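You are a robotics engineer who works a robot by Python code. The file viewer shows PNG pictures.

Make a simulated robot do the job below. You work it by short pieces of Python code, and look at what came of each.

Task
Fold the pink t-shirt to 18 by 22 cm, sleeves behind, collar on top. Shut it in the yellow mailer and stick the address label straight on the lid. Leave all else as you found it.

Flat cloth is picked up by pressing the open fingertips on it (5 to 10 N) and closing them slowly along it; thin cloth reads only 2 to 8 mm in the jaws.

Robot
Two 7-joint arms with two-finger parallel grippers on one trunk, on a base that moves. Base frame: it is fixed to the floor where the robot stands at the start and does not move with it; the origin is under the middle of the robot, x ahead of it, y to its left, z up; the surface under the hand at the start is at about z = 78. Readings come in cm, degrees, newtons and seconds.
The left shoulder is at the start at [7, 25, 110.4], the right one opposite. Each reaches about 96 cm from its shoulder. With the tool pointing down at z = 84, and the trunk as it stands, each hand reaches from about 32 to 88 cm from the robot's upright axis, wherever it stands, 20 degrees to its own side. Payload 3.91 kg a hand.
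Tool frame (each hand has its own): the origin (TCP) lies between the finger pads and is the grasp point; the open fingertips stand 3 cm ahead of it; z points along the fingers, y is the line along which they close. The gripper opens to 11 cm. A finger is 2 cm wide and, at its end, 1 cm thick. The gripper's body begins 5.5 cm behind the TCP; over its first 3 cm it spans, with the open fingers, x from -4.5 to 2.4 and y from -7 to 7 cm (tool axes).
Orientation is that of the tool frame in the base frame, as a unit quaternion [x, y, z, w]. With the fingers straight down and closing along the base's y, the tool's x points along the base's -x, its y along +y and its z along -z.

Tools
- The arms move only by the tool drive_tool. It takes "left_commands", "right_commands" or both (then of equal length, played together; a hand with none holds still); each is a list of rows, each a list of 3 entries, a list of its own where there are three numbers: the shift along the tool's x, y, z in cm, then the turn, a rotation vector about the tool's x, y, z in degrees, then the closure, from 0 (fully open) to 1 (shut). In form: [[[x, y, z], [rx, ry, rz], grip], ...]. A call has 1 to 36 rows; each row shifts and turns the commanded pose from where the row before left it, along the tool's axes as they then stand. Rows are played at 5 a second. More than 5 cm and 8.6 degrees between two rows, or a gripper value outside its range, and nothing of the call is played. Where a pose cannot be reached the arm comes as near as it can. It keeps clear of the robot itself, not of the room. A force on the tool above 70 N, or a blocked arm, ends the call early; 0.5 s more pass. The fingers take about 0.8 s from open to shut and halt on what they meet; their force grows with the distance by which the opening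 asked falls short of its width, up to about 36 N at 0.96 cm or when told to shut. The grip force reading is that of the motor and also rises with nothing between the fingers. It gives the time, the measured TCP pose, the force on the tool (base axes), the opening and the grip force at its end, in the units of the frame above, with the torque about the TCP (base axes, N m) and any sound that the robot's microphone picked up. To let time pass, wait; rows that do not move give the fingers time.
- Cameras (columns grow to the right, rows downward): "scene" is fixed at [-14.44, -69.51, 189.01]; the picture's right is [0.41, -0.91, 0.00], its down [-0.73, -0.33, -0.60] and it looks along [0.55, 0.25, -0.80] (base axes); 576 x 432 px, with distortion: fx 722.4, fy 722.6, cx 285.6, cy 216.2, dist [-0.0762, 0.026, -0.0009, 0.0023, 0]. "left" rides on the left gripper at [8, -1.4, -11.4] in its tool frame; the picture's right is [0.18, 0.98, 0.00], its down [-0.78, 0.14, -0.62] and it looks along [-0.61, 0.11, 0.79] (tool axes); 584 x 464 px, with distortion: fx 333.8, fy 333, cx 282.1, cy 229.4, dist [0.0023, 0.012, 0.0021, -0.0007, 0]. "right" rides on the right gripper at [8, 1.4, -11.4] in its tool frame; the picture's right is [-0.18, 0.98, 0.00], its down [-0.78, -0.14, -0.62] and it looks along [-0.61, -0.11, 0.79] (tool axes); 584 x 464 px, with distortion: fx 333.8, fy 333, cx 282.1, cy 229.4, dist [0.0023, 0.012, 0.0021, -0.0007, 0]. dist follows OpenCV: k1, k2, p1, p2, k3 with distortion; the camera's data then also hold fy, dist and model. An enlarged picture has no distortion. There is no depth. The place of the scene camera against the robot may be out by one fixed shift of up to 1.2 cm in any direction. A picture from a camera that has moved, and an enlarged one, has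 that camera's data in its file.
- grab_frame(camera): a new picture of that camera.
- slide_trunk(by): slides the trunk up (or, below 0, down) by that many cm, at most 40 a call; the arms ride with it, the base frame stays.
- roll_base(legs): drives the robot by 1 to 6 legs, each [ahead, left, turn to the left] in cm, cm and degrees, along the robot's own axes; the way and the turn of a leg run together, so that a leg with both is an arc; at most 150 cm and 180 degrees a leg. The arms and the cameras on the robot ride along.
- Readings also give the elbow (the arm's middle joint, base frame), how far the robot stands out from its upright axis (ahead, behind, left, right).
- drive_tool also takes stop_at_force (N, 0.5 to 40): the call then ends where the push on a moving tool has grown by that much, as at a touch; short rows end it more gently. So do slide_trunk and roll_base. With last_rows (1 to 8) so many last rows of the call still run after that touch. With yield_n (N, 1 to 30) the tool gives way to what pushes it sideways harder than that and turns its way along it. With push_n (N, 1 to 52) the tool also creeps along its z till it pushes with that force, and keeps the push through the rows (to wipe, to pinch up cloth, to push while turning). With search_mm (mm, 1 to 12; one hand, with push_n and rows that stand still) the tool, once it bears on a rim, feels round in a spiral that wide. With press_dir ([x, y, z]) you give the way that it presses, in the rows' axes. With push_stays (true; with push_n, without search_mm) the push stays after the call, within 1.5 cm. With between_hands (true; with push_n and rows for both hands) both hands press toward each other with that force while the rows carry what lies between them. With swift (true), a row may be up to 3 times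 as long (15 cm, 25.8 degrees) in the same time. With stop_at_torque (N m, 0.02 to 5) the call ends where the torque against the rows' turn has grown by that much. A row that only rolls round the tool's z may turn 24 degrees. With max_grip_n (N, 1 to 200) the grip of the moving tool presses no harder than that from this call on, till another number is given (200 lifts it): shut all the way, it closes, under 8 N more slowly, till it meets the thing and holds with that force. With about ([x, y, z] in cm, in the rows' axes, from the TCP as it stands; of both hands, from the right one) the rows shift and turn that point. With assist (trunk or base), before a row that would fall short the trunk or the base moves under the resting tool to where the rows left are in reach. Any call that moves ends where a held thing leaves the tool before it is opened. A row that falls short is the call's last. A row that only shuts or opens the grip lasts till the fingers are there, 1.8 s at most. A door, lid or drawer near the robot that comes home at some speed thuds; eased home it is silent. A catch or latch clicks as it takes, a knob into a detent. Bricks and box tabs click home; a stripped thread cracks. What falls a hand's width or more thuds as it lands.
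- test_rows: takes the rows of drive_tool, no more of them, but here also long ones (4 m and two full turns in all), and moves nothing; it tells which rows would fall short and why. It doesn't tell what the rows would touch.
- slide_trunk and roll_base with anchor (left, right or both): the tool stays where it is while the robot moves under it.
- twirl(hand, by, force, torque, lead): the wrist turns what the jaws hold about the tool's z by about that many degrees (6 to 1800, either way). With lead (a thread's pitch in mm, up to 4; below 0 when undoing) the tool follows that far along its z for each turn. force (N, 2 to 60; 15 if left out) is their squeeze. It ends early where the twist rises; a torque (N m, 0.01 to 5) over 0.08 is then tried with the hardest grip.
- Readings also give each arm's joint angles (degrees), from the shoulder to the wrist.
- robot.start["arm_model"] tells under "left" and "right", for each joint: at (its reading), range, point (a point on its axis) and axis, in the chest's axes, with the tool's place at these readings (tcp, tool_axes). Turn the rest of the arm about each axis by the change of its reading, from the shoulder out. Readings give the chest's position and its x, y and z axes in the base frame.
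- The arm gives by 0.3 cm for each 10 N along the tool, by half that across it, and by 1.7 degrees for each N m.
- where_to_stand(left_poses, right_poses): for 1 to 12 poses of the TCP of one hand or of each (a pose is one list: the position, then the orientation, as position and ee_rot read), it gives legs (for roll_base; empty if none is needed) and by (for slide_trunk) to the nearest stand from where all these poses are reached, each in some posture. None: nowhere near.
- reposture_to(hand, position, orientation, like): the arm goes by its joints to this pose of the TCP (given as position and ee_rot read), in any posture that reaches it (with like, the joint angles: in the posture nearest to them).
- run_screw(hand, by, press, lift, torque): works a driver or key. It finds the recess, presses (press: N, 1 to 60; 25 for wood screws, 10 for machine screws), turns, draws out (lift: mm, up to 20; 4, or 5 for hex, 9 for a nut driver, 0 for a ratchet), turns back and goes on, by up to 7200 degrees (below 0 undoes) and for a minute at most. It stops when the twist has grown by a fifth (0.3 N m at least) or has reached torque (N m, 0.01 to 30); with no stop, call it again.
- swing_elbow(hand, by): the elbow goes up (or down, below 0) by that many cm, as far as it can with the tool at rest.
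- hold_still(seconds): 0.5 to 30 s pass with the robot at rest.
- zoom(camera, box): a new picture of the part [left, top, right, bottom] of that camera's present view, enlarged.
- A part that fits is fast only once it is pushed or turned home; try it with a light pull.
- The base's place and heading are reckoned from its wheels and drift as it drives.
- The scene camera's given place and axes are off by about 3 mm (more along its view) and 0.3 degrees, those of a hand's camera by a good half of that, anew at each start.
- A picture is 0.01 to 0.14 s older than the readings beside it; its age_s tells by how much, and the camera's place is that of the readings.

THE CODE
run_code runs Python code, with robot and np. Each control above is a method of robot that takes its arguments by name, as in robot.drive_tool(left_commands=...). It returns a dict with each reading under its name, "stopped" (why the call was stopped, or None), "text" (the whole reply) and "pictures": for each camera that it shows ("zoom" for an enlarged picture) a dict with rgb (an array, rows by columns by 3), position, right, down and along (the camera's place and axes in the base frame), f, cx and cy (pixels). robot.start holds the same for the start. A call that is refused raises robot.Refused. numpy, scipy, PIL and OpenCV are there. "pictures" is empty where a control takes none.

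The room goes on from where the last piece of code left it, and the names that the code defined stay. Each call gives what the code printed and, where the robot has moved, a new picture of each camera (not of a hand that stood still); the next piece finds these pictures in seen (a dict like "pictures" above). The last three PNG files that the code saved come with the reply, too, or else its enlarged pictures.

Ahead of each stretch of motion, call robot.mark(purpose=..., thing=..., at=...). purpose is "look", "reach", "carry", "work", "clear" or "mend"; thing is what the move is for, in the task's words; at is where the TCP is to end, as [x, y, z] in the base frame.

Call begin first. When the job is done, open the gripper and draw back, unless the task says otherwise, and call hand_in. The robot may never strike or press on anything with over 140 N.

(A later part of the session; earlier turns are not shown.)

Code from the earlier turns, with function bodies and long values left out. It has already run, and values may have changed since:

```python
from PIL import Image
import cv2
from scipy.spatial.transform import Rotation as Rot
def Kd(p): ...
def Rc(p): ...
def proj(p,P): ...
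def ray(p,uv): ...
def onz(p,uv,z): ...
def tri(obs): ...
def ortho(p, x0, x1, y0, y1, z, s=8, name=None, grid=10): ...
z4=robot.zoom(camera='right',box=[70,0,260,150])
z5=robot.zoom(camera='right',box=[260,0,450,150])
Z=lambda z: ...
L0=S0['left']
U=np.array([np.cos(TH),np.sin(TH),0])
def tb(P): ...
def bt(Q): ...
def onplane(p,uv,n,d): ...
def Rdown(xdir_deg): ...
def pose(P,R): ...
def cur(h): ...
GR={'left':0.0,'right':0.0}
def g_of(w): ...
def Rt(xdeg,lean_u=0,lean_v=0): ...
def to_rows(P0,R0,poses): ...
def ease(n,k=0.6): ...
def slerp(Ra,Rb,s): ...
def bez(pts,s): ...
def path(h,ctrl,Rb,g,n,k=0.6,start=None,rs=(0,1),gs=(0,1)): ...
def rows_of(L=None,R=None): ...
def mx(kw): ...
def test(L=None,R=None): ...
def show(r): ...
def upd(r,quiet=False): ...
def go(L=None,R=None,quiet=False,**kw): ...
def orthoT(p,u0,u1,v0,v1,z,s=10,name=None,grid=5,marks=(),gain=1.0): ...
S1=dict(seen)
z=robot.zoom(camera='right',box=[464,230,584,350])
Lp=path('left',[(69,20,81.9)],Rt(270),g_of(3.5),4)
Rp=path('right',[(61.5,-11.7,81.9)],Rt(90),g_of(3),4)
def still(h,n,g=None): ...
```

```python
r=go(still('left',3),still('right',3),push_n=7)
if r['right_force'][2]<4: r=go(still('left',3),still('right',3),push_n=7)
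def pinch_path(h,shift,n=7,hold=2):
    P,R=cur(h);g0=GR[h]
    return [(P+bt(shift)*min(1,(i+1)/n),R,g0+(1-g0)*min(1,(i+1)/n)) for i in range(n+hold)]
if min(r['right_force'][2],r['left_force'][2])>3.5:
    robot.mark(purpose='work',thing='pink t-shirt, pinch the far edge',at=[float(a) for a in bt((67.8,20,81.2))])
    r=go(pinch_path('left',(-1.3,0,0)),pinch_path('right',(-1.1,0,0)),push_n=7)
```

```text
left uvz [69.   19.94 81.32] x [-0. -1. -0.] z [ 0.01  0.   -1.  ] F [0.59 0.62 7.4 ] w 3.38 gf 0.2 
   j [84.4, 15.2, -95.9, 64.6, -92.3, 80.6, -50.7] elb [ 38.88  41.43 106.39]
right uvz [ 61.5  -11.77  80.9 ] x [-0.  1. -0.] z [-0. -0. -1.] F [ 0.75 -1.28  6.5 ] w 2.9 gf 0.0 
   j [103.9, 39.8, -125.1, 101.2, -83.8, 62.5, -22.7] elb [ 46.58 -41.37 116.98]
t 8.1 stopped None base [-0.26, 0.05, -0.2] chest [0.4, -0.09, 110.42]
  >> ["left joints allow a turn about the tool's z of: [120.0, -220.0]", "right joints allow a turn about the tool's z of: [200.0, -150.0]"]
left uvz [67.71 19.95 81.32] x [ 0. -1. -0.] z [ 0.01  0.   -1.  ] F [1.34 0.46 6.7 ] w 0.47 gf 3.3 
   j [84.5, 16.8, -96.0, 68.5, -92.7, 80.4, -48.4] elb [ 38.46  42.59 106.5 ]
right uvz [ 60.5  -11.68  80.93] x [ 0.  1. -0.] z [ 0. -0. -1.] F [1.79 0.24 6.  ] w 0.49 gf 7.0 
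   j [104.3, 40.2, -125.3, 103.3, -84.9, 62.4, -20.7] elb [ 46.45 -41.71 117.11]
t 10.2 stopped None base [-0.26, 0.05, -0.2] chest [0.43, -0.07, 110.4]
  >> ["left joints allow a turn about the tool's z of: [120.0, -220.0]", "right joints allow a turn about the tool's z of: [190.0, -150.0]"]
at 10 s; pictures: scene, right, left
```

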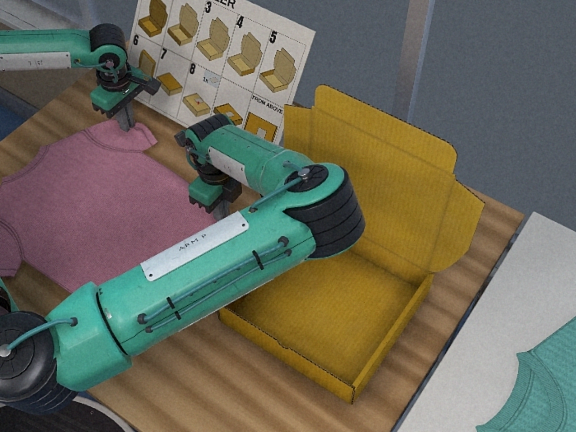

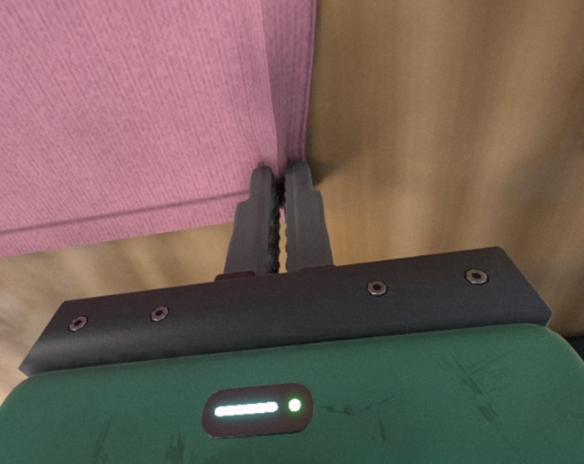

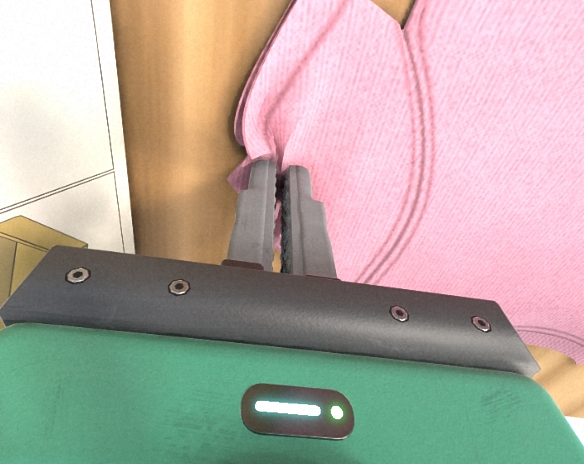

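```python
ZT={'left':78.2,'right':77.85}   # told height of the fingertips on the bare table
def tip(h):
    P,R=cur(h);return tb(P+3*R[:,2])
def from_tip(T,R): return bt(T)-3*R[:,2]
def arc(T0,T1,H,xdeg,phis,lean_u=0,lean_v=0,g=1):
    T0=np.array(T0,float);T1=np.array(T1,float);out=[]
    for ph in np.radians(phis):
        s=0.5-0.5*np.cos(ph);T=T0+(T1-T0)*s
        T[2]+=H*(0.65*np.sin(ph)+0.35*(1-abs(np.cos(ph))))
        a=ph/np.pi;R=Rt(xdeg,lean_u*a,lean_v*a);out.append((from_tip(T,R),R,g))
    return out
TL0,TR0=tip('left'),tip('right');print(TL0,TR0)
TL1=(45.7,TL0[1],79.6);TR1=(53.6,TR0[1],79.2)
ph=np.array([4,12,23,35,48,61,74,87,100])
Lp=arc(TL0,TL1,10.0,270,ph,-35);Rp=arc(TR0,TR1,3.6,90,ph,-35)
print(mx(rows_of(Lp,Rp)))
robot.mark(purpose='work',thing='pink t-shirt, fold the far side and sleeve in',at=[float(a) for a in Lp[-1][0]])
r=go(Lp,Rp)
```

```text
[67.74 19.96 78.32] [ 60.51 -11.68  77.93]
{'left_commands': (np.float64(2.83), np.float64(2.53), 9), 'right_commands': (np.float64(1.02), np.float64(2.53), 9)}
left uvz [53.84 19.99 90.97] x [-0.01 -1.    0.  ] z [ 0.32 -0.01 -0.95] F [ 0.12 -0.08  0.  ] w 0.29 gf 35.7 
   j [92.4, 35.6, -94.8, 113.9, -107.4, 78.8, -20.5] elb [ 31.33  53.45 111.69]
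right uvz [ 55.35 -11.68  84.52] x [-0.  1. -0.] z [ 0.33 -0.   -0.94] F [ 0.12  0.43 -0.1 ] w 0.47 gf 6.2 
   j [107.5, 45.8, -124.4, 124.1, -113.2, 65.6, 4.7] elb [ 44.21 -45.09 118.1 ]
t 13.2 stopped None base [-0.26, 0.05, -0.2] chest [0.44, -0.06, 110.4]
  >> ["left joints allow a turn about the tool's z of: [150.0, -200.0]", "right joints allow a turn about the tool's z of: [180.0, -180.0]"]
at 13 s; pictures: scene, right, left
```

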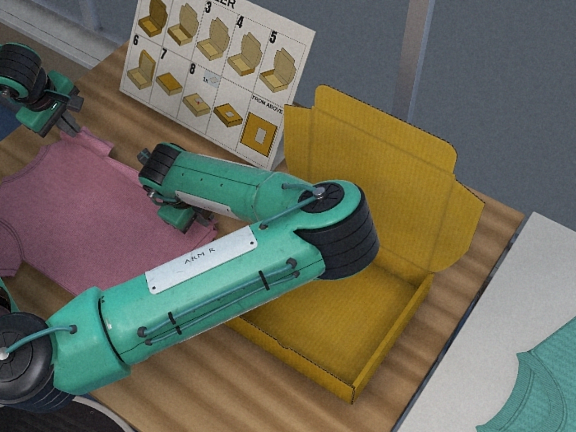

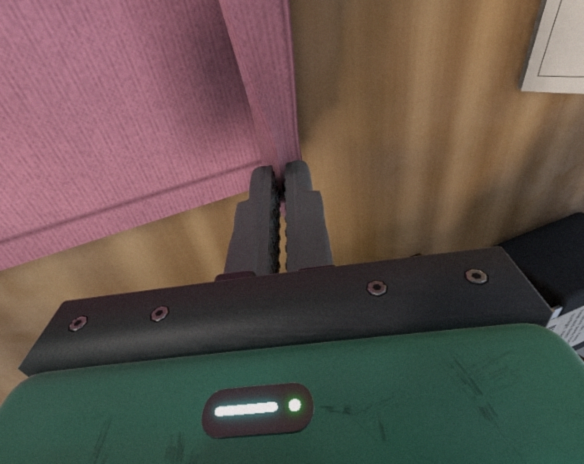

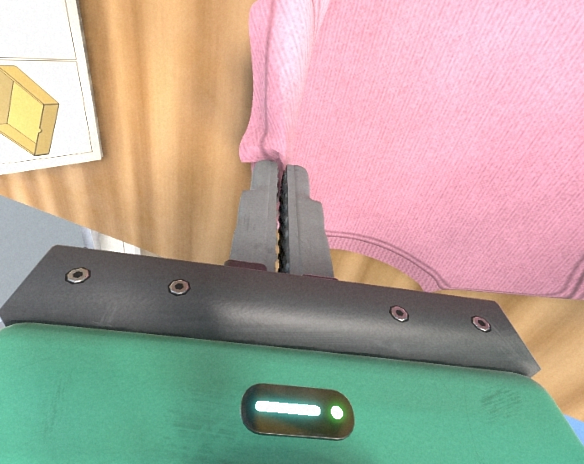

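```python
S2=dict(seen)
zl=robot.zoom(camera='right',box=[454,200,584,370])
ph=np.array([108,120,133,146,159,171,180])
Lp=arc(TL0,TL1,10.0,270,ph,-35);Rp=arc(TR0,TR1,3.6,90,ph,-35)
robot.mark(purpose='work',thing='pink t-shirt, fold the far side and sleeve in',at=[float(a) for a in Lp[-1][0]])
r=go(Lp,Rp)
orthoT(seen['scene'],20,80,-25,40,78.5,12,'a.png',gain=1.4)
Image.fromarray(Z(zl)['rgb']).save('b.png')
```

```text
left uvz [44.1  19.98 81.94] x [ 0. -1.  0.] z [ 0.58 -0.   -0.82] F [ 0.25 -0.26  0.4 ] w 0.29 gf 35.1 
   j [80.9, 41.0, -105.6, 134.4, -146.4, 79.1, 2.6] elb [ 28.09  55.99 104.89]
right uvz [ 51.92 -11.78  81.6 ] x [0. 1. 0.] z [ 0.57  0.   -0.82] F [-0.35  0.75  0.7 ] w 0.47 gf 6.0 
   j [98.6, 45.6, -125.6, 133.9, -142.8, 75.5, 23.5] elb [ 45.09 -44.81 113.61]
t 15.8 stopped None base [-0.26, 0.05, -0.2] chest [0.37, -0.01, 110.37]
  >> ["left joints allow a turn about the tool's z of: [210.0, -210.0]", "right joints allow a turn about the tool's z of: [200.0, -210.0]"]
at 16 s; pictures: scene, right, left, a.png, b.png
```

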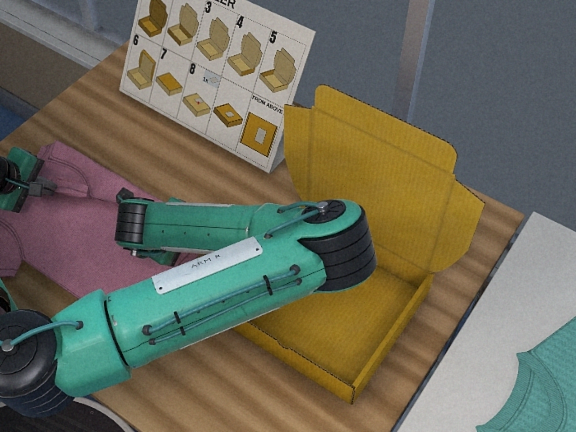

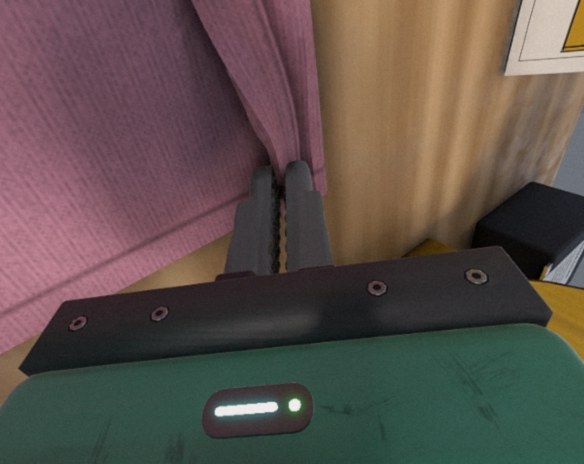

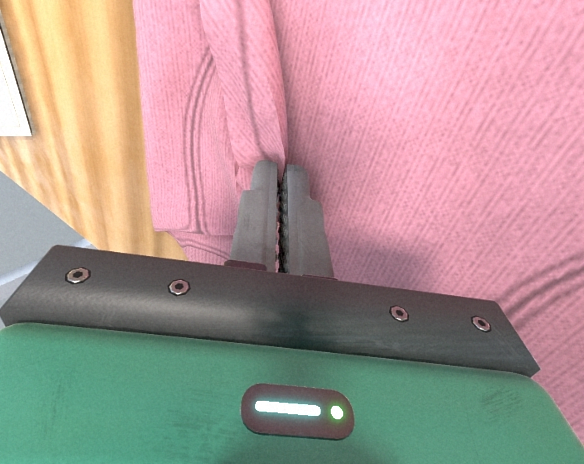

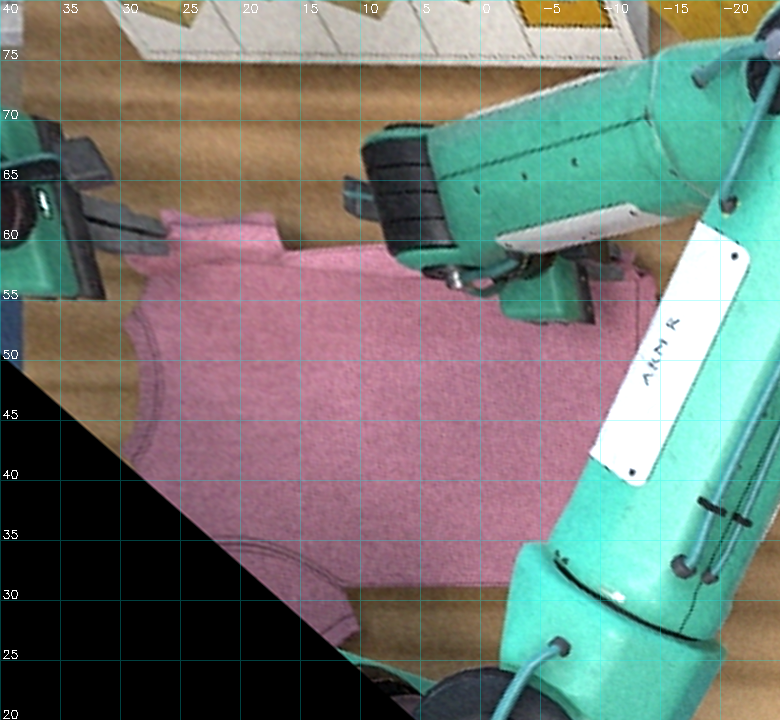

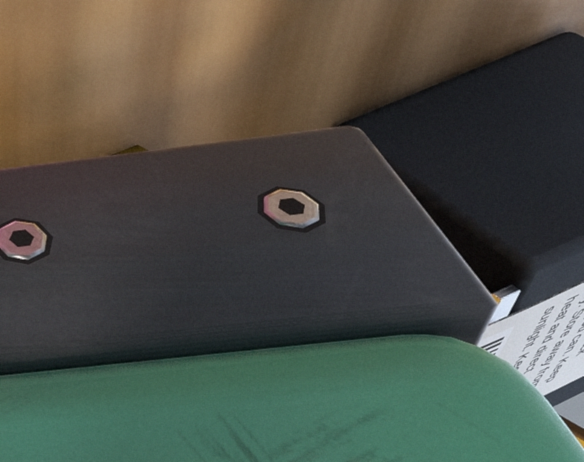

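```python
S3=dict(seen)
orthoT(seen['scene'],20,80,-25,40,78.8,12,'a.png',gain=1.4)
orthoT(seen['left'],30,70,0,40,78.8,16,'b.png',gain=.9)
orthoT(seen['right'],35,70,-25,10,78.5,18,'c.png',gain=1.5);
```

```text
at 16 s; pictures: a.png, b.png, c.png
```

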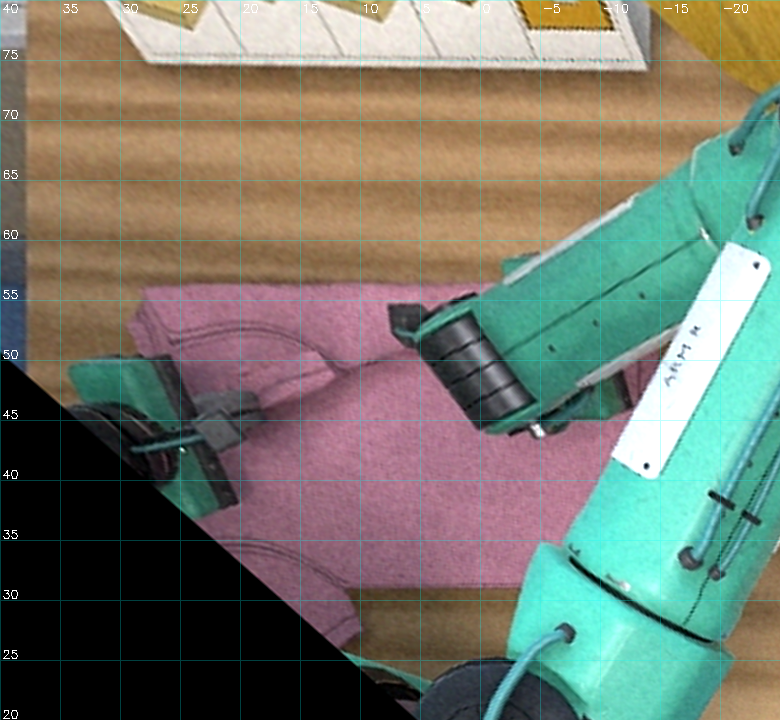

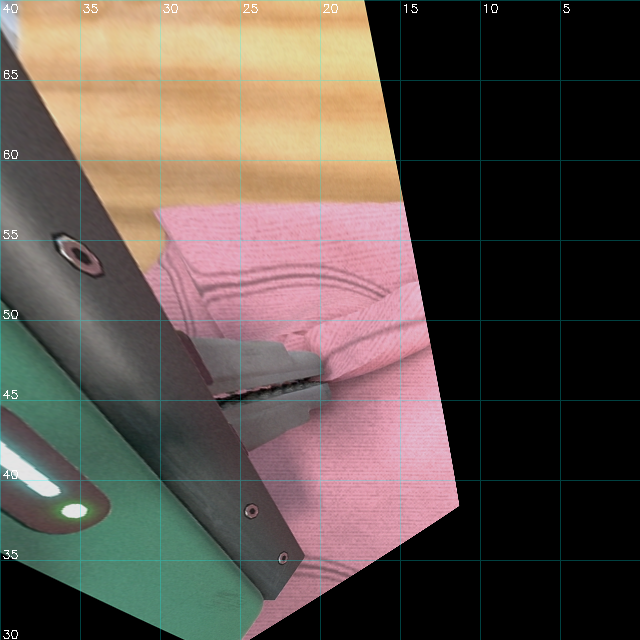

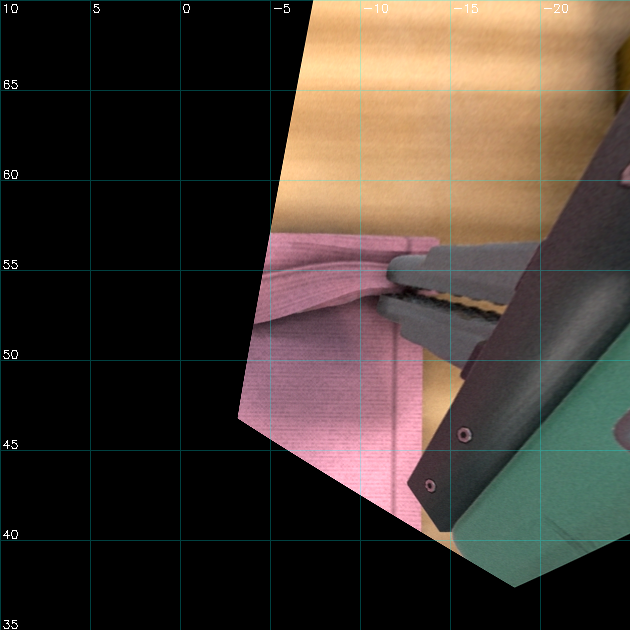

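```python
def release_path(h,xdeg,lean,su,sv=0):
    T=tip(h);R=cur(h)[1];out=[]
    for d,dz,w in((0.15,0.35,1.5),(0.7,0.8,2.5),(1.8,1.6,3.0),(3.2,3.0,3.0)):
        out.append((from_tip(T+np.array([su*d,sv*d,dz]),R),R,g_of(w)))
    return out
Lp=release_path('left',270,-35,-1);Rp=release_path('right',90,-35,-1)
Lq=Lp+path('left',[(34,20,92),(26,20,92),(26,20,81)],Rt(270),g_of(3.5),12,start=Lp[-1]);Rq=Rp+path('right',[(42,-11.7,92),(34,-11.7,92),(34,-11.7,81)],Rt(90),g_of(3),12,start=Rp[-1])
test(Lq,Rq)
for du in (0,):
    print(robot.where_to_stand(left_poses=[pose(bt((26,20,81)),Rt(270)),pose(bt((52,20,82)),Rt(270,35))],right_poses=[pose(bt((34,-11.7,81)),Rt(90)),pose(bt((43,-11.7,82)),Rt(90,35))])['text'])
```

```text
{'left_commands': (np.float64(2.22), np.float64(3.92), 16), 'right_commands': (np.float64(2.22), np.float64(3.88), 16)}
left hand would fall short: row 7, 8, 9, 10, 11 (row 7: joint 4 at its end (1 is at the shoulder); short by 1.9 cm and 2.0 degrees; the last pose is in reach with the trunk moved by 5.0 cm; with assist the robot looks for a place from which the rows are in reach)
right hand would fall short: row 7, 8, 9, 10 (row 7: joint 4 at its end (1 is at the shoulder); short by 0.8 cm and 1.0 degrees; the last pose is in reach with the trunk moved by 5.0 cm; with assist the robot looks for a place from which the rows are in reach)
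legs: [[7.5, -7.5, 0.0]]
by: 20.0
at 16 s; pictures: scene
```

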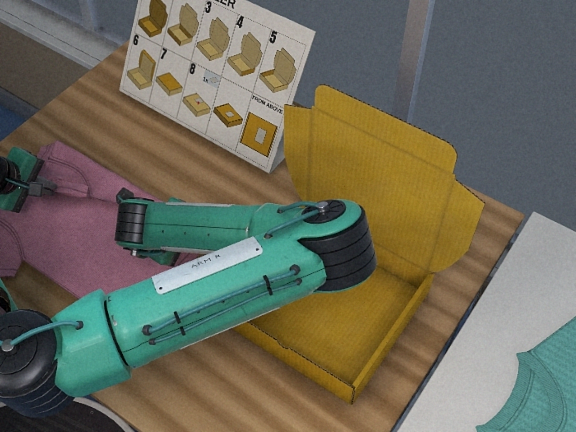

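```python
robot.mark(purpose='clear',thing='pink t-shirt, far side',at=[float(a) for a in Lp[-1][0]+np.array([0,0,12])])
r=go(Lp,Rp,quiet=True)
r=upd(robot.slide_trunk(by=12))
```

```text
left uvz [40.88 19.99 96.85] x [ 0. -1.  0.] z [ 0.57  0.   -0.82] F [0.1  0.02 0.1 ] w 2.99 gf 0.1 
   j [83.6, 42.0, -104.9, 140.9, -143.7, 83.5, 5.0] elb [ 27.79  56.44 118.41]
right uvz [ 48.75 -11.76  96.57] x [-0.  1.  0.] z [ 0.57  0.   -0.82] F [-0.09  0.49 -0.4 ] w 2.95 gf 0.0 
   j [101.3, 46.0, -124.2, 140.2, -139.8, 80.1, 25.6] elb [ 44.74 -45.08 126.99]
t 18.9 stopped None base [-0.26, 0.05, -0.2] chest [0.46, -0.01, 122.36]
at 19 s; pictures: scene, right, left
```

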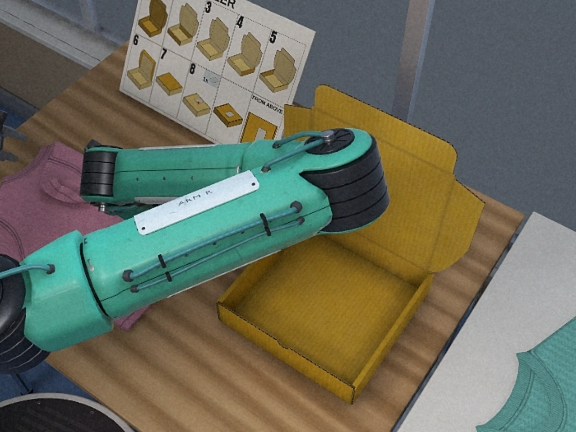

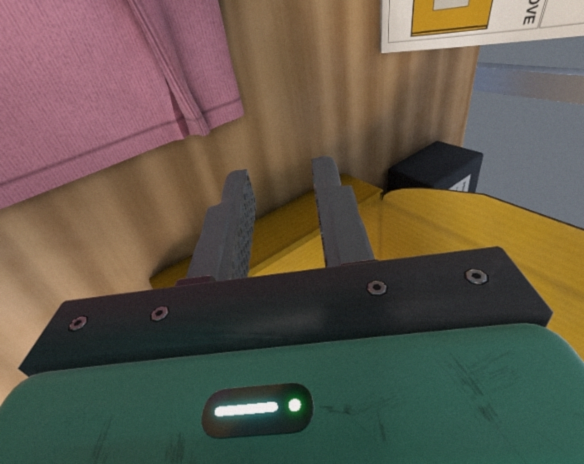

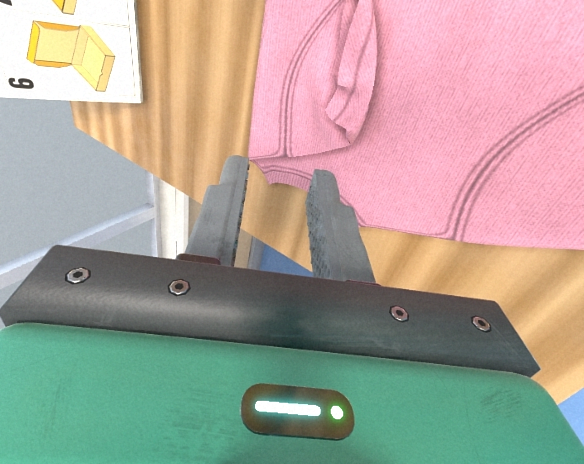

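```python
S4=dict(seen)
orthoT(seen['left'],15,65,5,40,78.4,16,'b.png',gain=.9)
orthoT(seen['right'],25,70,-25,5,78.2,16,'c.png',gain=1.5);
z=robot.zoom(camera='left',box=[240,0,440,200]);Image.fromarray(Z(z)['rgb']).save('a.png')
```

```text
at 19 s; pictures: b.png, c.png, a.png
```

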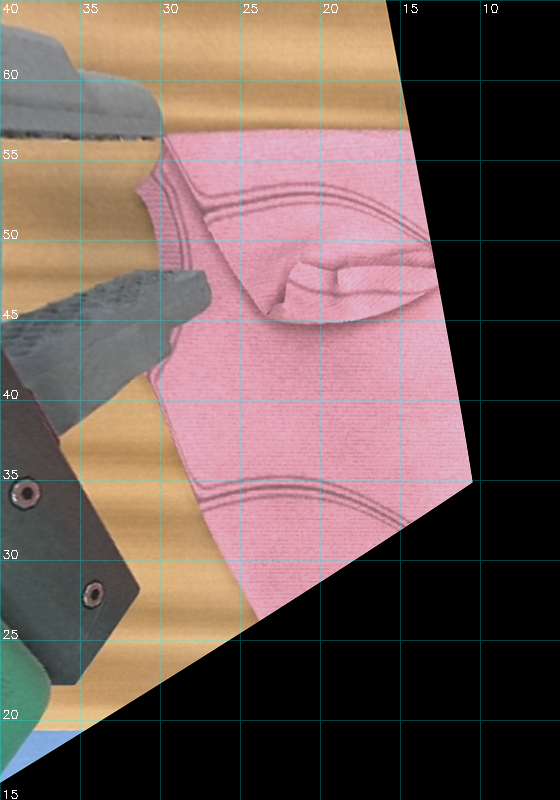

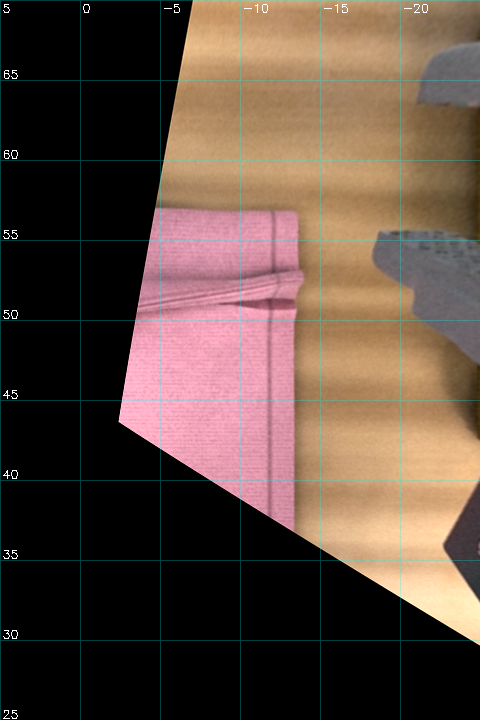

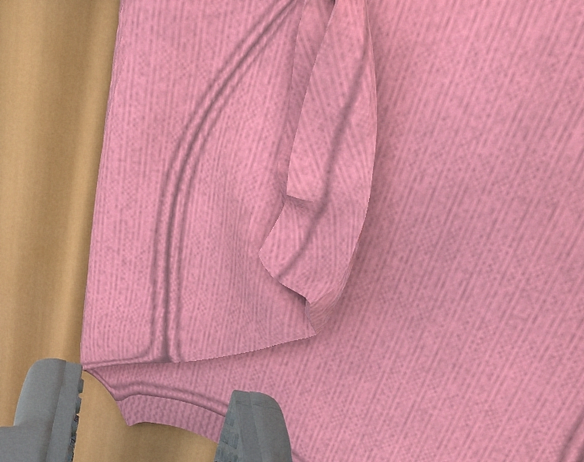

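```python
Lp=path('left',[(31,20,95),(26,20,90),(26,20,85)],Rt(270),g_of(3.5),10)
Rp=path('right',[(39,-11.7,95),(34,-11.7,90),(34,-11.7,85)],Rt(90),g_of(3),10)
Lq=Lp+path('left',[(26,20,81)],Rt(270),1,3,start=Lp[-1]);Rq=Rp+path('right',[(34,-11.7,81)],Rt(90),1,3,start=Rp[-1])
Lq+=path('left',[(39,20,100),(52,20,82)],Rt(270,35),1,10,start=Lq[-1]);Rq+=path('right',[(39,-11.7,88),(44,-11.7,81.5)],Rt(90,35),1,10,start=Rq[-1])
t=robot.test_rows(**rows_of(Lq,Rq))['text'];print(t,mx(rows_of(Lp,Rp)))
if t.startswith('every'):
    robot.mark(purpose='reach',thing='pink t-shirt, near sleeve and hem corner',at=[float(a) for a in bt((26,20,81))])
    r=go(Lp,Rp)
    orthoT(r['pictures']['left'],12,45,10,35,78.3,16,'b.png',gain=.9)
    orthoT(r['pictures']['right'],20,55,-20,0,78,16,'c.png',gain=1.5);
```

```text
left hand would fall short: row 3, 4 (row 3: joint 4 at its end (1 is at the shoulder); short by 2.9 cm and 4.0 degrees; another posture of the arm reaches the last pose; with assist the robot looks for a place from which the rows are in reach)
right hand would fall short: row 3, 4 (row 3: joint 4 at its end (1 is at the shoulder); short by 1.3 cm and 2.0 degrees; another posture of the arm reaches the last pose; with assist the robot looks for a place from which the rows are in reach) {'left_commands': (np.float64(2.86), np.float64(4.65), 10), 'right_commands': (np.float64(2.82), np.float64(4.63), 10)}
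at 19 s; pictures: scene
```

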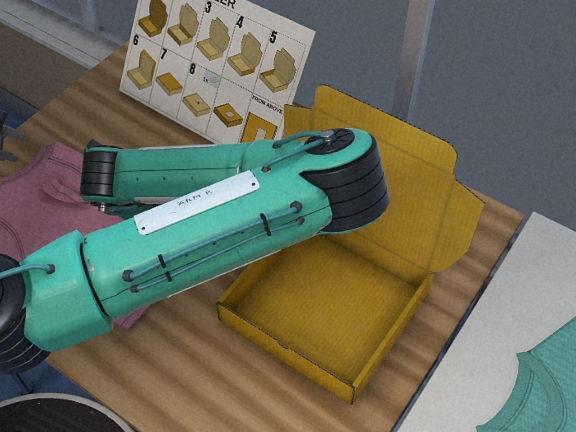

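```python
Lp=path('left',[(37,20,91),(26,20,89),(26,20,85)],Rt(270),g_of(3.5),10,rs=(0,0.6))
Rp=path('right',[(44,-11.7,91),(34,-11.7,89),(34,-11.7,85)],Rt(90),g_of(3),10,rs=(0,0.6))
Lq=Lp+path('left',[(26,20,81)],Rt(270),1,3,start=Lp[-1]);Rq=Rp+path('right',[(34,-11.7,81)],Rt(90),1,3,start=Rp[-1])
Lq+=path('left',[(39,20,100),(52,20,82)],Rt(270,35),1,10,start=Lq[-1]);Rq+=path('right',[(39,-11.7,88),(44,-11.7,81.5)],Rt(90,35),1,10,start=Rq[-1])
t=robot.test_rows(**rows_of(Lq,Rq))['text'];print(t,mx(rows_of(Lp,Rp)))
if t.startswith('every'):
    robot.mark(purpose='reach',thing='pink t-shirt, near sleeve and hem corner',at=[float(a) for a in bt((26,20,81))])
    r=go(Lp,Rp)
    orthoT(r['pictures']['left'],12,45,10,35,78.3,16,'b.png',gain=.9)
    orthoT(r['pictures']['right'],20,55,-20,0,78,16,'c.png',gain=1.5);
```

```text
every row is in reach {'left_commands': (np.float64(3.0), np.float64(7.75), 10), 'right_commands': (np.float64(2.91), np.float64(7.71), 10)}
left uvz [26.02 20.07 85.01] x [ 0. -1. -0.] z [ 0.  0. -1.] F [ 0.14 -0.18  0.4 ] w 3.58 gf 0.1 
   j [71.7, 41.9, -112.4, 140.0, -126.0, 79.9, 3.6] elb [ 26.24  56.16 111.91]
right uvz [ 34.03 -11.75  84.97] x [0. 1. 0.] z [ 0.  0. -1.] F [-0.16 -0.23  0.2 ] w 2.95 gf 0.1 
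   j [86.3, 43.1, -126.7, 139.0, -123.7, 67.7, 24.4] elb [ 46.03 -43.32 119.21]
t 21.4 stopped None base [-0.26, 0.05, -0.2] chest [0.39, -0.01, 122.29]
  >> ["left joints allow a turn about the tool's z of: [200.0, -200.0]", "right joints allow a turn about the tool's z of: [160.0, -210.0]"]
Traceback (most recent call last):
  File "code21", line 10, in <module>
    orthoT(r['pictures']['left'],12,45,10,35,78.3,16,'b.png',gain=.9)
           ~~~~~~~~~~~~~^^^^^^^^
KeyError: 'left'
at 21 s; pictures: scene, right, left
```

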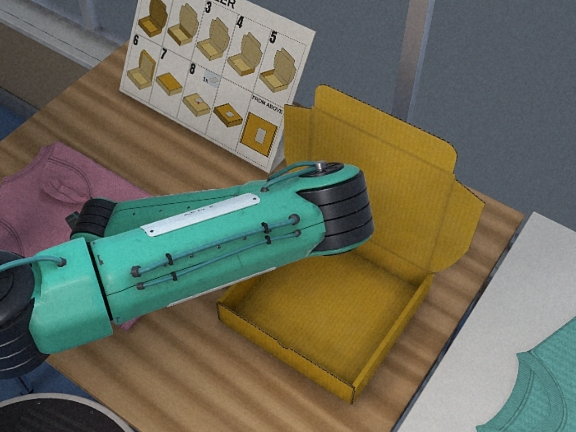

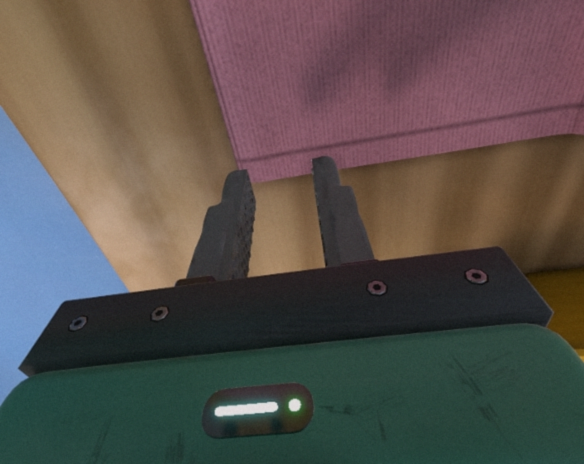

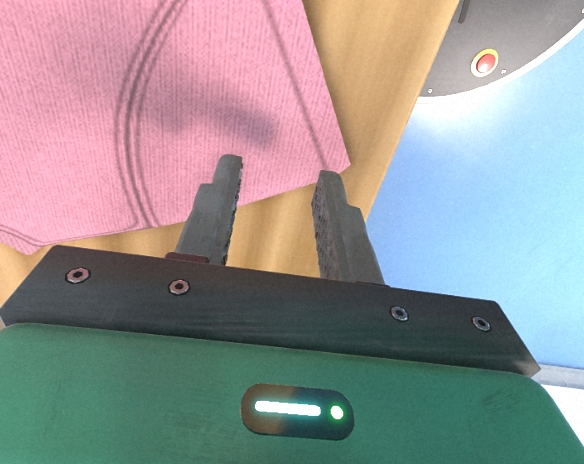

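```python
S5=dict(seen)
print('tip',tb(onz(seen['left'],[(351,163),(160,224),(27,253)],78.3)))
print('hem',tb(onz(seen['right'],[(243,184),(190,0),(583,133)],78.0)))
```

```text
tip [[21.68 20.37 78.3 ]
 [33.06 27.11 78.3 ]
 [42.6  31.52 78.3 ]]
hem [[ 31.23 -13.81  78.  ]
 [ 31.26  -4.11  78.  ]
 [ 50.92 -14.03  78.  ]]
at 21 s; pictures: none, as the robot has not moved
```

```python
def pinch_path(h,shift,n=6,hold=2):
    P,R=cur(h);w0=11*(1-GR[h]);out=[]
    for i in range(n):
        a=(i+1)/n;w=w0+(1.0-w0)*(i+1)/(n-1) if i<n-1 else 0
        out.append((P+bt(shift)*a,R,g_of(w)))
    return out+[out[-1]]*hold
Lp=path('left',[(25.8,20,81.6)],Rt(270),g_of(3.5),4)
Rp=path('right',[(33.7,-12.1,81.2)],Rt(90),g_of(3),4)
r=go(Lp,Rp,quiet=True)
r=go(still('left',3),still('right',3),push_n=7)
for i in range(2):
    if min(r['right_force'][2],r['left_force'][2])<4.5: r=go(still('left',2),still('right',2),push_n=7)
if min(r['right_force'][2],r['left_force'][2])>3.5:
    robot.mark(purpose='work',thing='pink t-shirt, pinch the near edge',at=[float(a) for a in bt((27.2,20,81.2))])
    r=go(pinch_path('left',(1.5,0,0),7),pinch_path('right',(1.2,0,0),7),push_n=7)
```

```text
left uvz [25.81 19.96 81.34] x [-0.01 -1.   -0.  ] z [ 0.  0. -1.] F [1.01 0.6  8.3 ] w 3.47 gf 0.0 
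   j [67.9, 41.2, -114.6, 136.3, -131.1, 77.5, 2.5] elb [ 25.82  55.77 109.81]
right uvz [ 33.68 -12.06  81.18] x [ 0.  1. -0.] z [ 0. -0. -1.] F [-0.06 -0.22  7.9 ] w 2.95 gf 0.0 
   j [79.3, 43.3, -125.9, 135.4, -128.9, 67.8, 23.3] elb [ 45.38 -43.62 115.6 ]
t 23.7 stopped None base [-0.26, 0.05, -0.2] chest [0.31, -0.01, 122.31]
  >> ["left joints allow a turn about the tool's z of: [200.0, -220.0]", "right joints allow a turn about the tool's z of: [200.0, -210.0]"]
left uvz [27.33 19.96 81.35] x [-0. -1.  0.] z [ 0. -0. -1.] F [-0.22 -0.45  6.6 ] w 0.43 gf 12.0 
   j [68.7, 41.0, -113.6, 134.5, -129.1, 76.7, 0.7] elb [ 26.02  55.72 110.17]
right uvz [ 34.77 -12.04  81.18] x [-0.  1. -0.] z [-0. -0. -1.] F [-2.16  0.1   6.9 ] w 0.38 gf 36.1 
   j [79.9, 43.8, -125.4, 134.1, -127.1, 67.0, 21.1] elb [ 45.23 -43.86 116.01]
t 25.8 stopped None base [-0.26, 0.05, -0.2] chest [0.26, 0.01, 122.3]
  >> ["left joints allow a turn about the tool's z of: [190.0, -220.0]", "right joints allow a turn about the tool's z of: [200.0, -210.0]"]
at 26 s; pictures: scene, right, left
```

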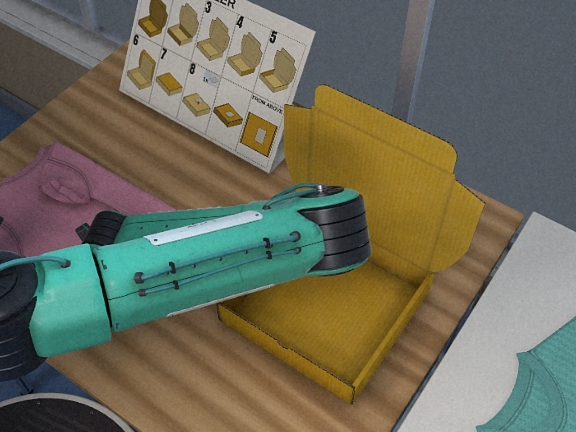

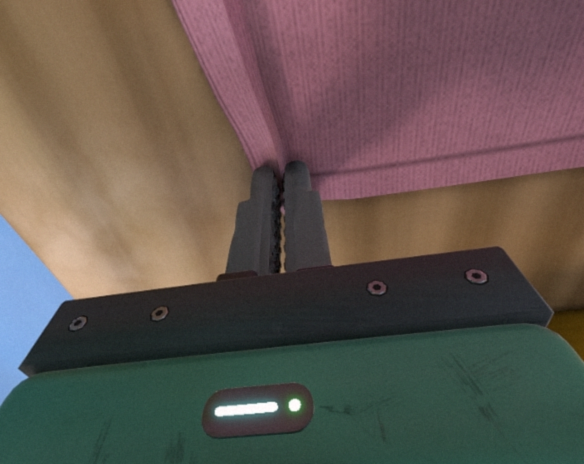

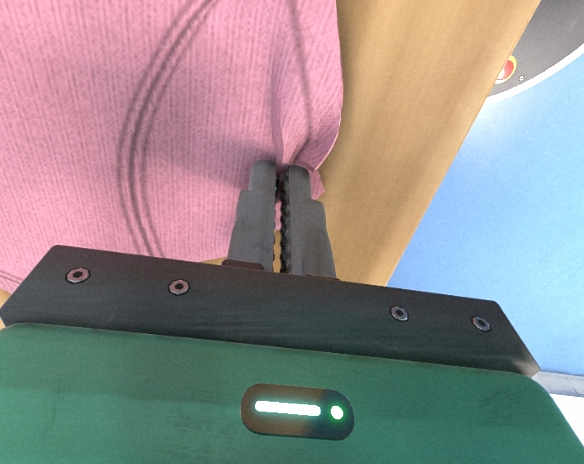

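```python
TL0,TR0=tip('left'),tip('right');print(TL0,TR0)
TL1=(50.2,TL0[1],80.3);TR1=(42.7,TR0[1],79.4)
ph=np.array([4,12,23,35,48,61,74,87,100,113,126,139,152,164,174,180])
Lp=arc(TL0,TL1,10.0,270,ph,35);Rp=arc(TR0,TR1,3.9,90,ph,35)
t=robot.test_rows(**rows_of(Lp,Rp))['text'];print(t,mx(rows_of(Lp,Rp)))
if t.startswith('every'):
    robot.mark(purpose='work',thing='pink t-shirt, fold the near side and sleeve in',at=[float(a) for a in Lp[-1][0]])
    r=go(Lp,Rp)
    def snap(c): return robot.grab_frame(camera=c)['pictures'][c]
    orthoT(snap('scene'),25,70,-25,40,78.6,12,'a.png',gain=1.4)
    orthoT(snap('left'),30,70,0,40,78.6,16,'b.png',gain=.9)
    orthoT(snap('right'),30,65,-25,10,78.4,18,'c.png',gain=1.5);
```

```text
[27.34 19.95 78.35] [ 34.76 -12.05  78.18]
every row is in reach {'left_commands': (np.float64(2.94), np.float64(2.53), 16), 'right_commands': (np.float64(1.13), np.float64(2.53), 16)}
left uvz [51.9  19.94 82.56] x [-0. -1. -0.] z [-0.57  0.   -0.82] F [-0.22  0.06 -0.3 ] w 0.38 gf 9.4 
   j [73.9, 18.1, -101.2, 71.0, -75.9, 95.7, -47.8] elb [ 36.6   43.17 111.42]
right uvz [ 44.49 -12.13  81.67] x [0. 1. 0.] z [-0.57  0.   -0.82] F [ 0.27 -0.36  0.5 ] w 0.38 gf 35.8 
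   j [80.8, 42.2, -116.8, 102.9, -70.5, 72.0, -27.4] elb [ 46.04 -42.79 116.61]
t 30.5 stopped None base [-0.26, 0.05, -0.2] chest [0.53, -0.08, 122.41]
  >> ["left joints allow a turn about the tool's z of: [120.0, -230.0]", "right joints allow a turn about the tool's z of: [210.0, -140.0]"]
at 31 s; pictures: scene, right, left, a.png, b.png, c.png
```

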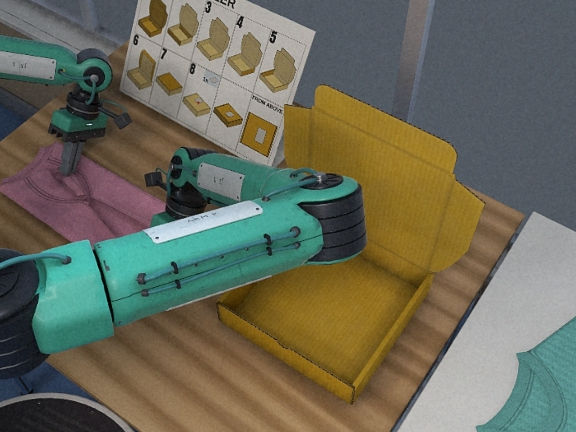

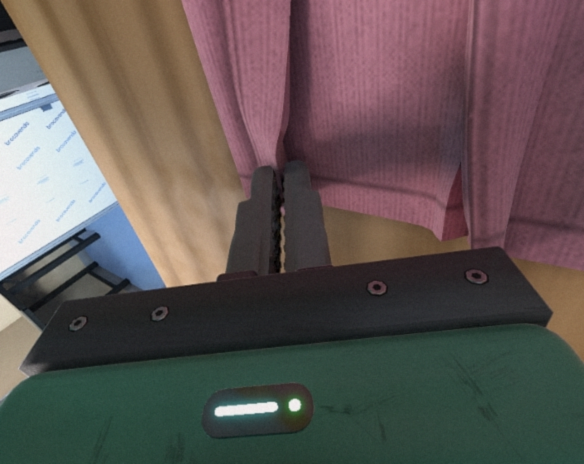

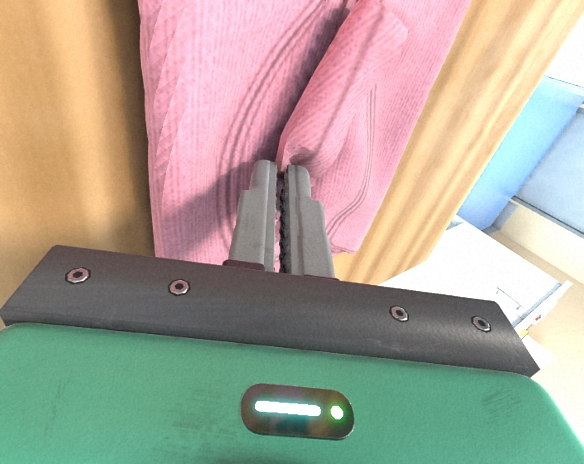

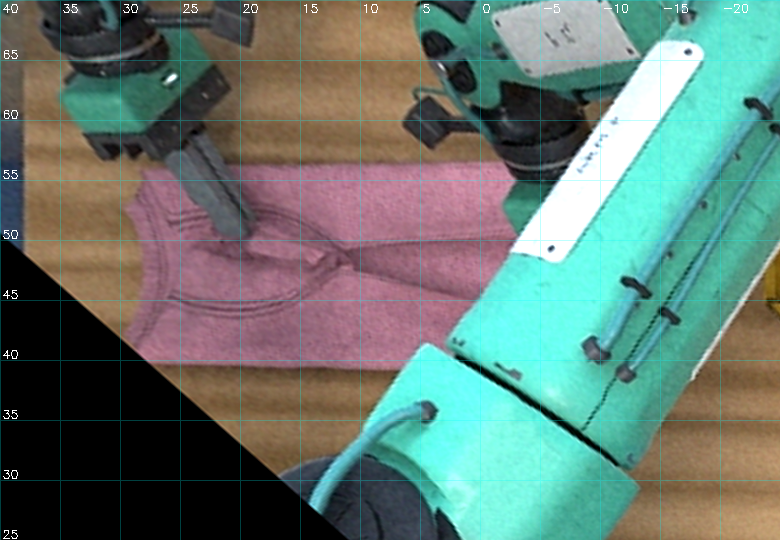

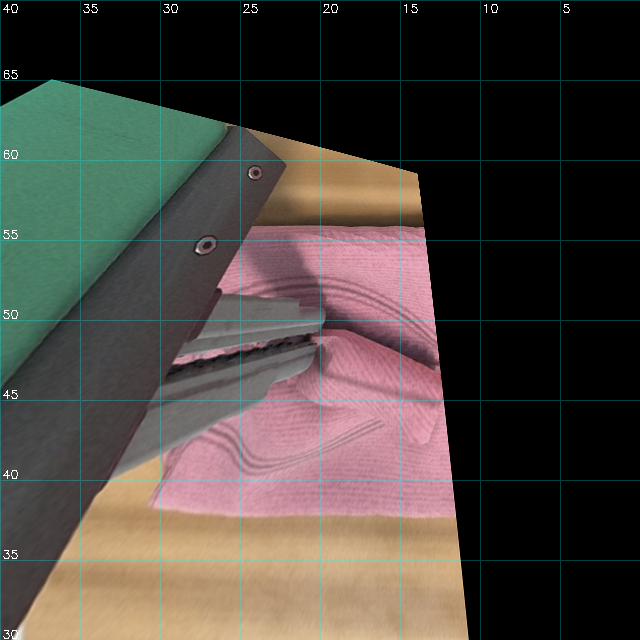

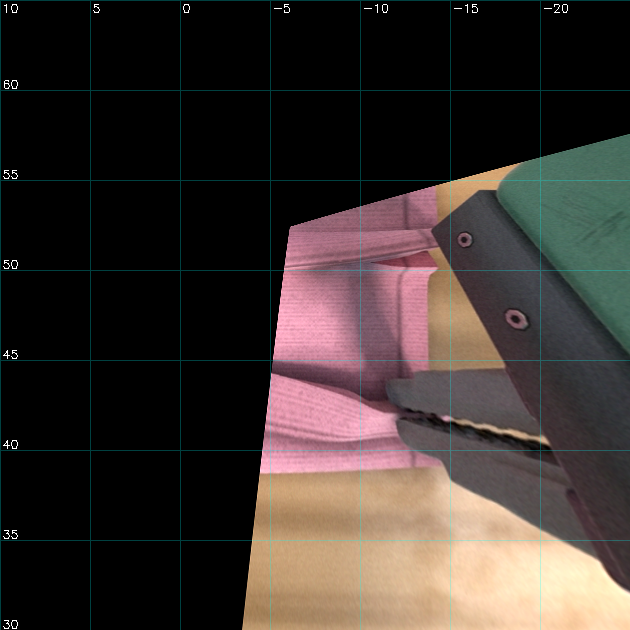

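```python
S6=dict(seen)
za=robot.zoom(camera='scene',box=[270,75,390,195])
zb=robot.zoom(camera='scene',box=[380,130,520,290])
zc=robot.zoom(camera='scene',box=[200,250,440,410])
```

```text
at 31 s; pictures: 062_zoom.png, 063_zoom.png, 064_zoom.png
```

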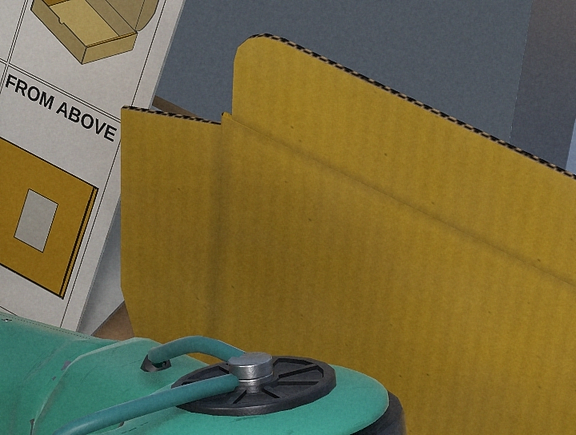

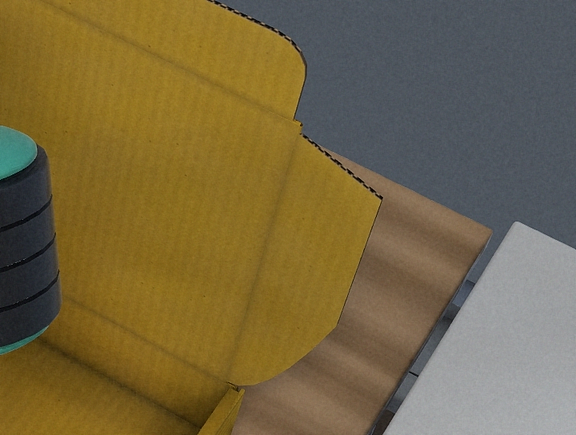

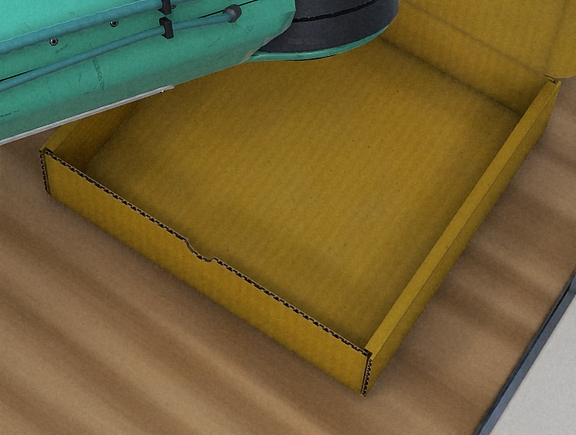

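```python
A,B,C=Z(za),Z(zb),Z(zc)
print('bottom',tb(onz(C,[(48,194),(364,397)],78.0)))
for h in(84.0,84.4,84.8): print(h,'top',tb(onz(C,[(41,151),(371,357),(560,82),(548,80),(362,350),(50,152)],h)).tolist())
print('floor',tb(onz(C,[(512,122)],78.3)))
print('R0 top',tb(onz(Z(z4),[(49,76),(88,96),(190,461),(166,461),(300,89)],84.4)),tb(onz(Z(z5),[(515,80),(476,98),(403,461),(427,440)],84.4)))
for al in (5,8,11,14,17,20):
    a=np.radians(al);n=bt((np.cos(a),0,-np.sin(a)));p0=bt((68.0,0,84.4))
    Pa=tb(onplane(A,[(222,113),(220,124),(122,107),(122,295),(262,35),(570,175)],n,n@p0));Pb=tb(onplane(B,[(302,125),(302,135),(382,199),(335,329),(228,385),(208,1)],n,n@p0))
    s=lambda P:np.c_[P[:,1],(P[:,2]-84.4)/np.cos(a)].round(1).tolist()
    print(al,s(Pa),s(Pb))
```

```text
bottom [[ 42.37 -26.38  78.  ]
 [ 42.4  -53.45  78.  ]]
84.0 top [[42.41494454914363, -26.273338697586723, 84.0], [42.610568868444666, -53.33497140009185, 84.0], [68.42360758499922, -53.42227267097665, 84.0], [68.07840243868148, -52.630952539793874, 84.0], [42.686933080365, -52.60169296096256, 84.0], [42.713809069248285, -26.840948554028135, 84.0]]
84.4 top [[42.248491118438814, -26.44364286944208, 84.4], [42.4433702732058, -53.402193455186875, 84.4], [68.15808296855646, -53.489162181472565, 84.4], [67.8141927642302, -52.70085631609755, 84.4], [42.519443601545824, -52.67170819171374, 84.4], [42.546217215459556, -27.0090906085368, 84.4]]
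84.8 top [[42.082037687734, -26.613947041297433, 84.8], [42.276171677966936, -53.469415510281905, 84.8], [67.89255835211367, -53.55605169196846, 84.8], [67.54998308977893, -52.770760092401204, 84.8], [42.35195412272665, -52.741723422464915, 84.8], [42.37862536167082, -27.17723266304546, 84.8]]
floor [[ 66.99 -51.2   78.3 ]]
R0 top [[ 42.44 -52.41  84.4 ]
 [ 42.89 -51.56  84.4 ]
 [ 53.05 -51.7   84.4 ]
 [ 53.05 -52.47  84.4 ]
 [ 42.74 -45.99  84.4 ]] [[ 42.57 -25.33  84.4 ]
 [ 42.97 -26.24  84.4 ]
 [ 53.07 -26.14  84.4 ]
 [ 52.37 -25.52  84.4 ]]
5 [[-26.2, 23.1], [-26.2, 22.4], [-20.9, 20.7], [-21.6, 9.2], [-27.8, 28.2], [-42.7, 28.4]] [[-51.9, 23.1], [-52.0, 22.4], [-57.3, 20.7], [-57.5, 9.4], [-52.5, -0.1], [-44.9, 28.3]]
8 [[-25.6, 22.0], [-25.5, 21.4], [-20.3, 19.7], [-21.3, 8.7], [-27.0, 27.0], [-42.2, 27.2]] [[-51.6, 22.0], [-51.8, 21.4], [-57.1, 19.7], [-57.4, 8.9], [-52.5, -0.1], [-44.4, 27.1]]
11 [[-24.9, 21.1], [-24.9, 20.5], [-19.7, 18.8], [-21.1, 8.2], [-26.3, 25.9], [-41.7, 26.2]] [[-51.3, 21.1], [-51.5, 20.5], [-57.0, 18.9], [-57.3, 8.5], [-52.5, -0.1], [-44.0, 26.0]]
14 [[-24.4, 20.3], [-24.4, 19.7], [-19.1, 18.1], [-20.8, 7.9], [-25.6, 25.0], [-41.3, 25.2]] [[-51.1, 20.3], [-51.3, 19.7], [-56.8, 18.1], [-57.2, 8.1], [-52.5, -0.1], [-43.6, 25.1]]
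17 [[-23.9, 19.6], [-23.9, 19.0], [-18.6, 17.5], [-20.6, 7.5], [-25.0, 24.2], [-40.9, 24.4]] [[-50.9, 19.6], [-51.1, 19.0], [-56.7, 17.5], [-57.2, 7.8], [-52.5, -0.1], [-43.2, 24.3]]
20 [[-23.4, 19.0], [-23.4, 18.4], [-18.1, 16.9], [-20.4, 7.3], [-24.4, 23.6], [-40.5, 23.8]] [[-50.6, 19.0], [-50.9, 18.4], [-56.5, 17.0], [-57.1, 7.5], [-52.5, -0.1], [-42.9, 23.7]]
at 31 s; pictures: none, as the robot has not moved
```

```python
def release_path(h,su,sv=0,steps=((0.0,0.35,1.5),(0.4,0.9,2.5),(1.3,1.8,3.0),(2.4,3.4,3.2))):
    T=tip(h);R=cur(h)[1];out=[]
    for d,dz,w in steps:
        out.append((from_tip(T+np.array([su*d,sv*d,dz]),R),R,g_of(w)))
    return out
def tcp_t(T,R): return tb(from_tip(T,R))
RL3=lambda lv=0:Rot.from_rotvec(-np.radians(lv)*U).as_matrix()@Rt(180,5)
RR3=lambda lv=0:Rot.from_rotvec(-np.radians(lv)*U).as_matrix()@Rt(180,-9)
Lp=release_path('left',1);Rp=release_path('right',1)
Lp+=path('left',[(57,22,91),(55,26.8,91),tcp_t((54.4,26.8,83.5),RL3())],RL3(),g_of(3.5),17,start=Lp[-1],k=.4)
Rp+=path('right',[(46,-6,92),(39,24,94),tcp_t((40.6,26.8,83.5),RR3())],RR3(),g_of(3.5),17,start=Rp[-1],k=.4)
test(Lp,Rp)
def arc2(T0,T1,H,Rf,phis,g=1):
    T0=np.array(T0,float);T1=np.array(T1,float);out=[]
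    for ph in np.radians(phis):
        s=0.5-0.5*np.cos(ph);T=T0+(T1-T0)*s
        T[2]+=H*(0.65*np.sin(ph)+0.35*(1-abs(np.cos(ph))))
        R=Rf(ph/np.pi);out.append((from_tip(T,R),R,g))
    return out
ph=np.arange(0,181,20)
Lq=Lp+arc2((54.4,25.4,78.4),(54.4,-7,80),14.5,lambda a:RL3(-30*a),ph);Rq=Rp+arc2((40.6,25.4,78.4),(40.6,-7,80),14.5,lambda a:RR3(-30*a),ph)
test(Lq,Rq)
```

```text
{'left_commands': (np.float64(1.94), np.float64(6.78), 21), 'right_commands': (np.float64(3.81), np.float64(7.08), 21)}
every row is in reach
{'left_commands': (np.float64(6.23), np.float64(6.78), 31), 'right_commands': (np.float64(6.23), np.float64(7.08), 31)}
left hand would fall short: row 31 (row 31: joint 2 at its end (1 is at the shoulder); short by 2.3 cm and 2.0 degrees; the last pose is in reach with the trunk moved by -25.0 cm; with assist the robot looks for a place from which the rows are in reach)
at 31 s; pictures: scene
```

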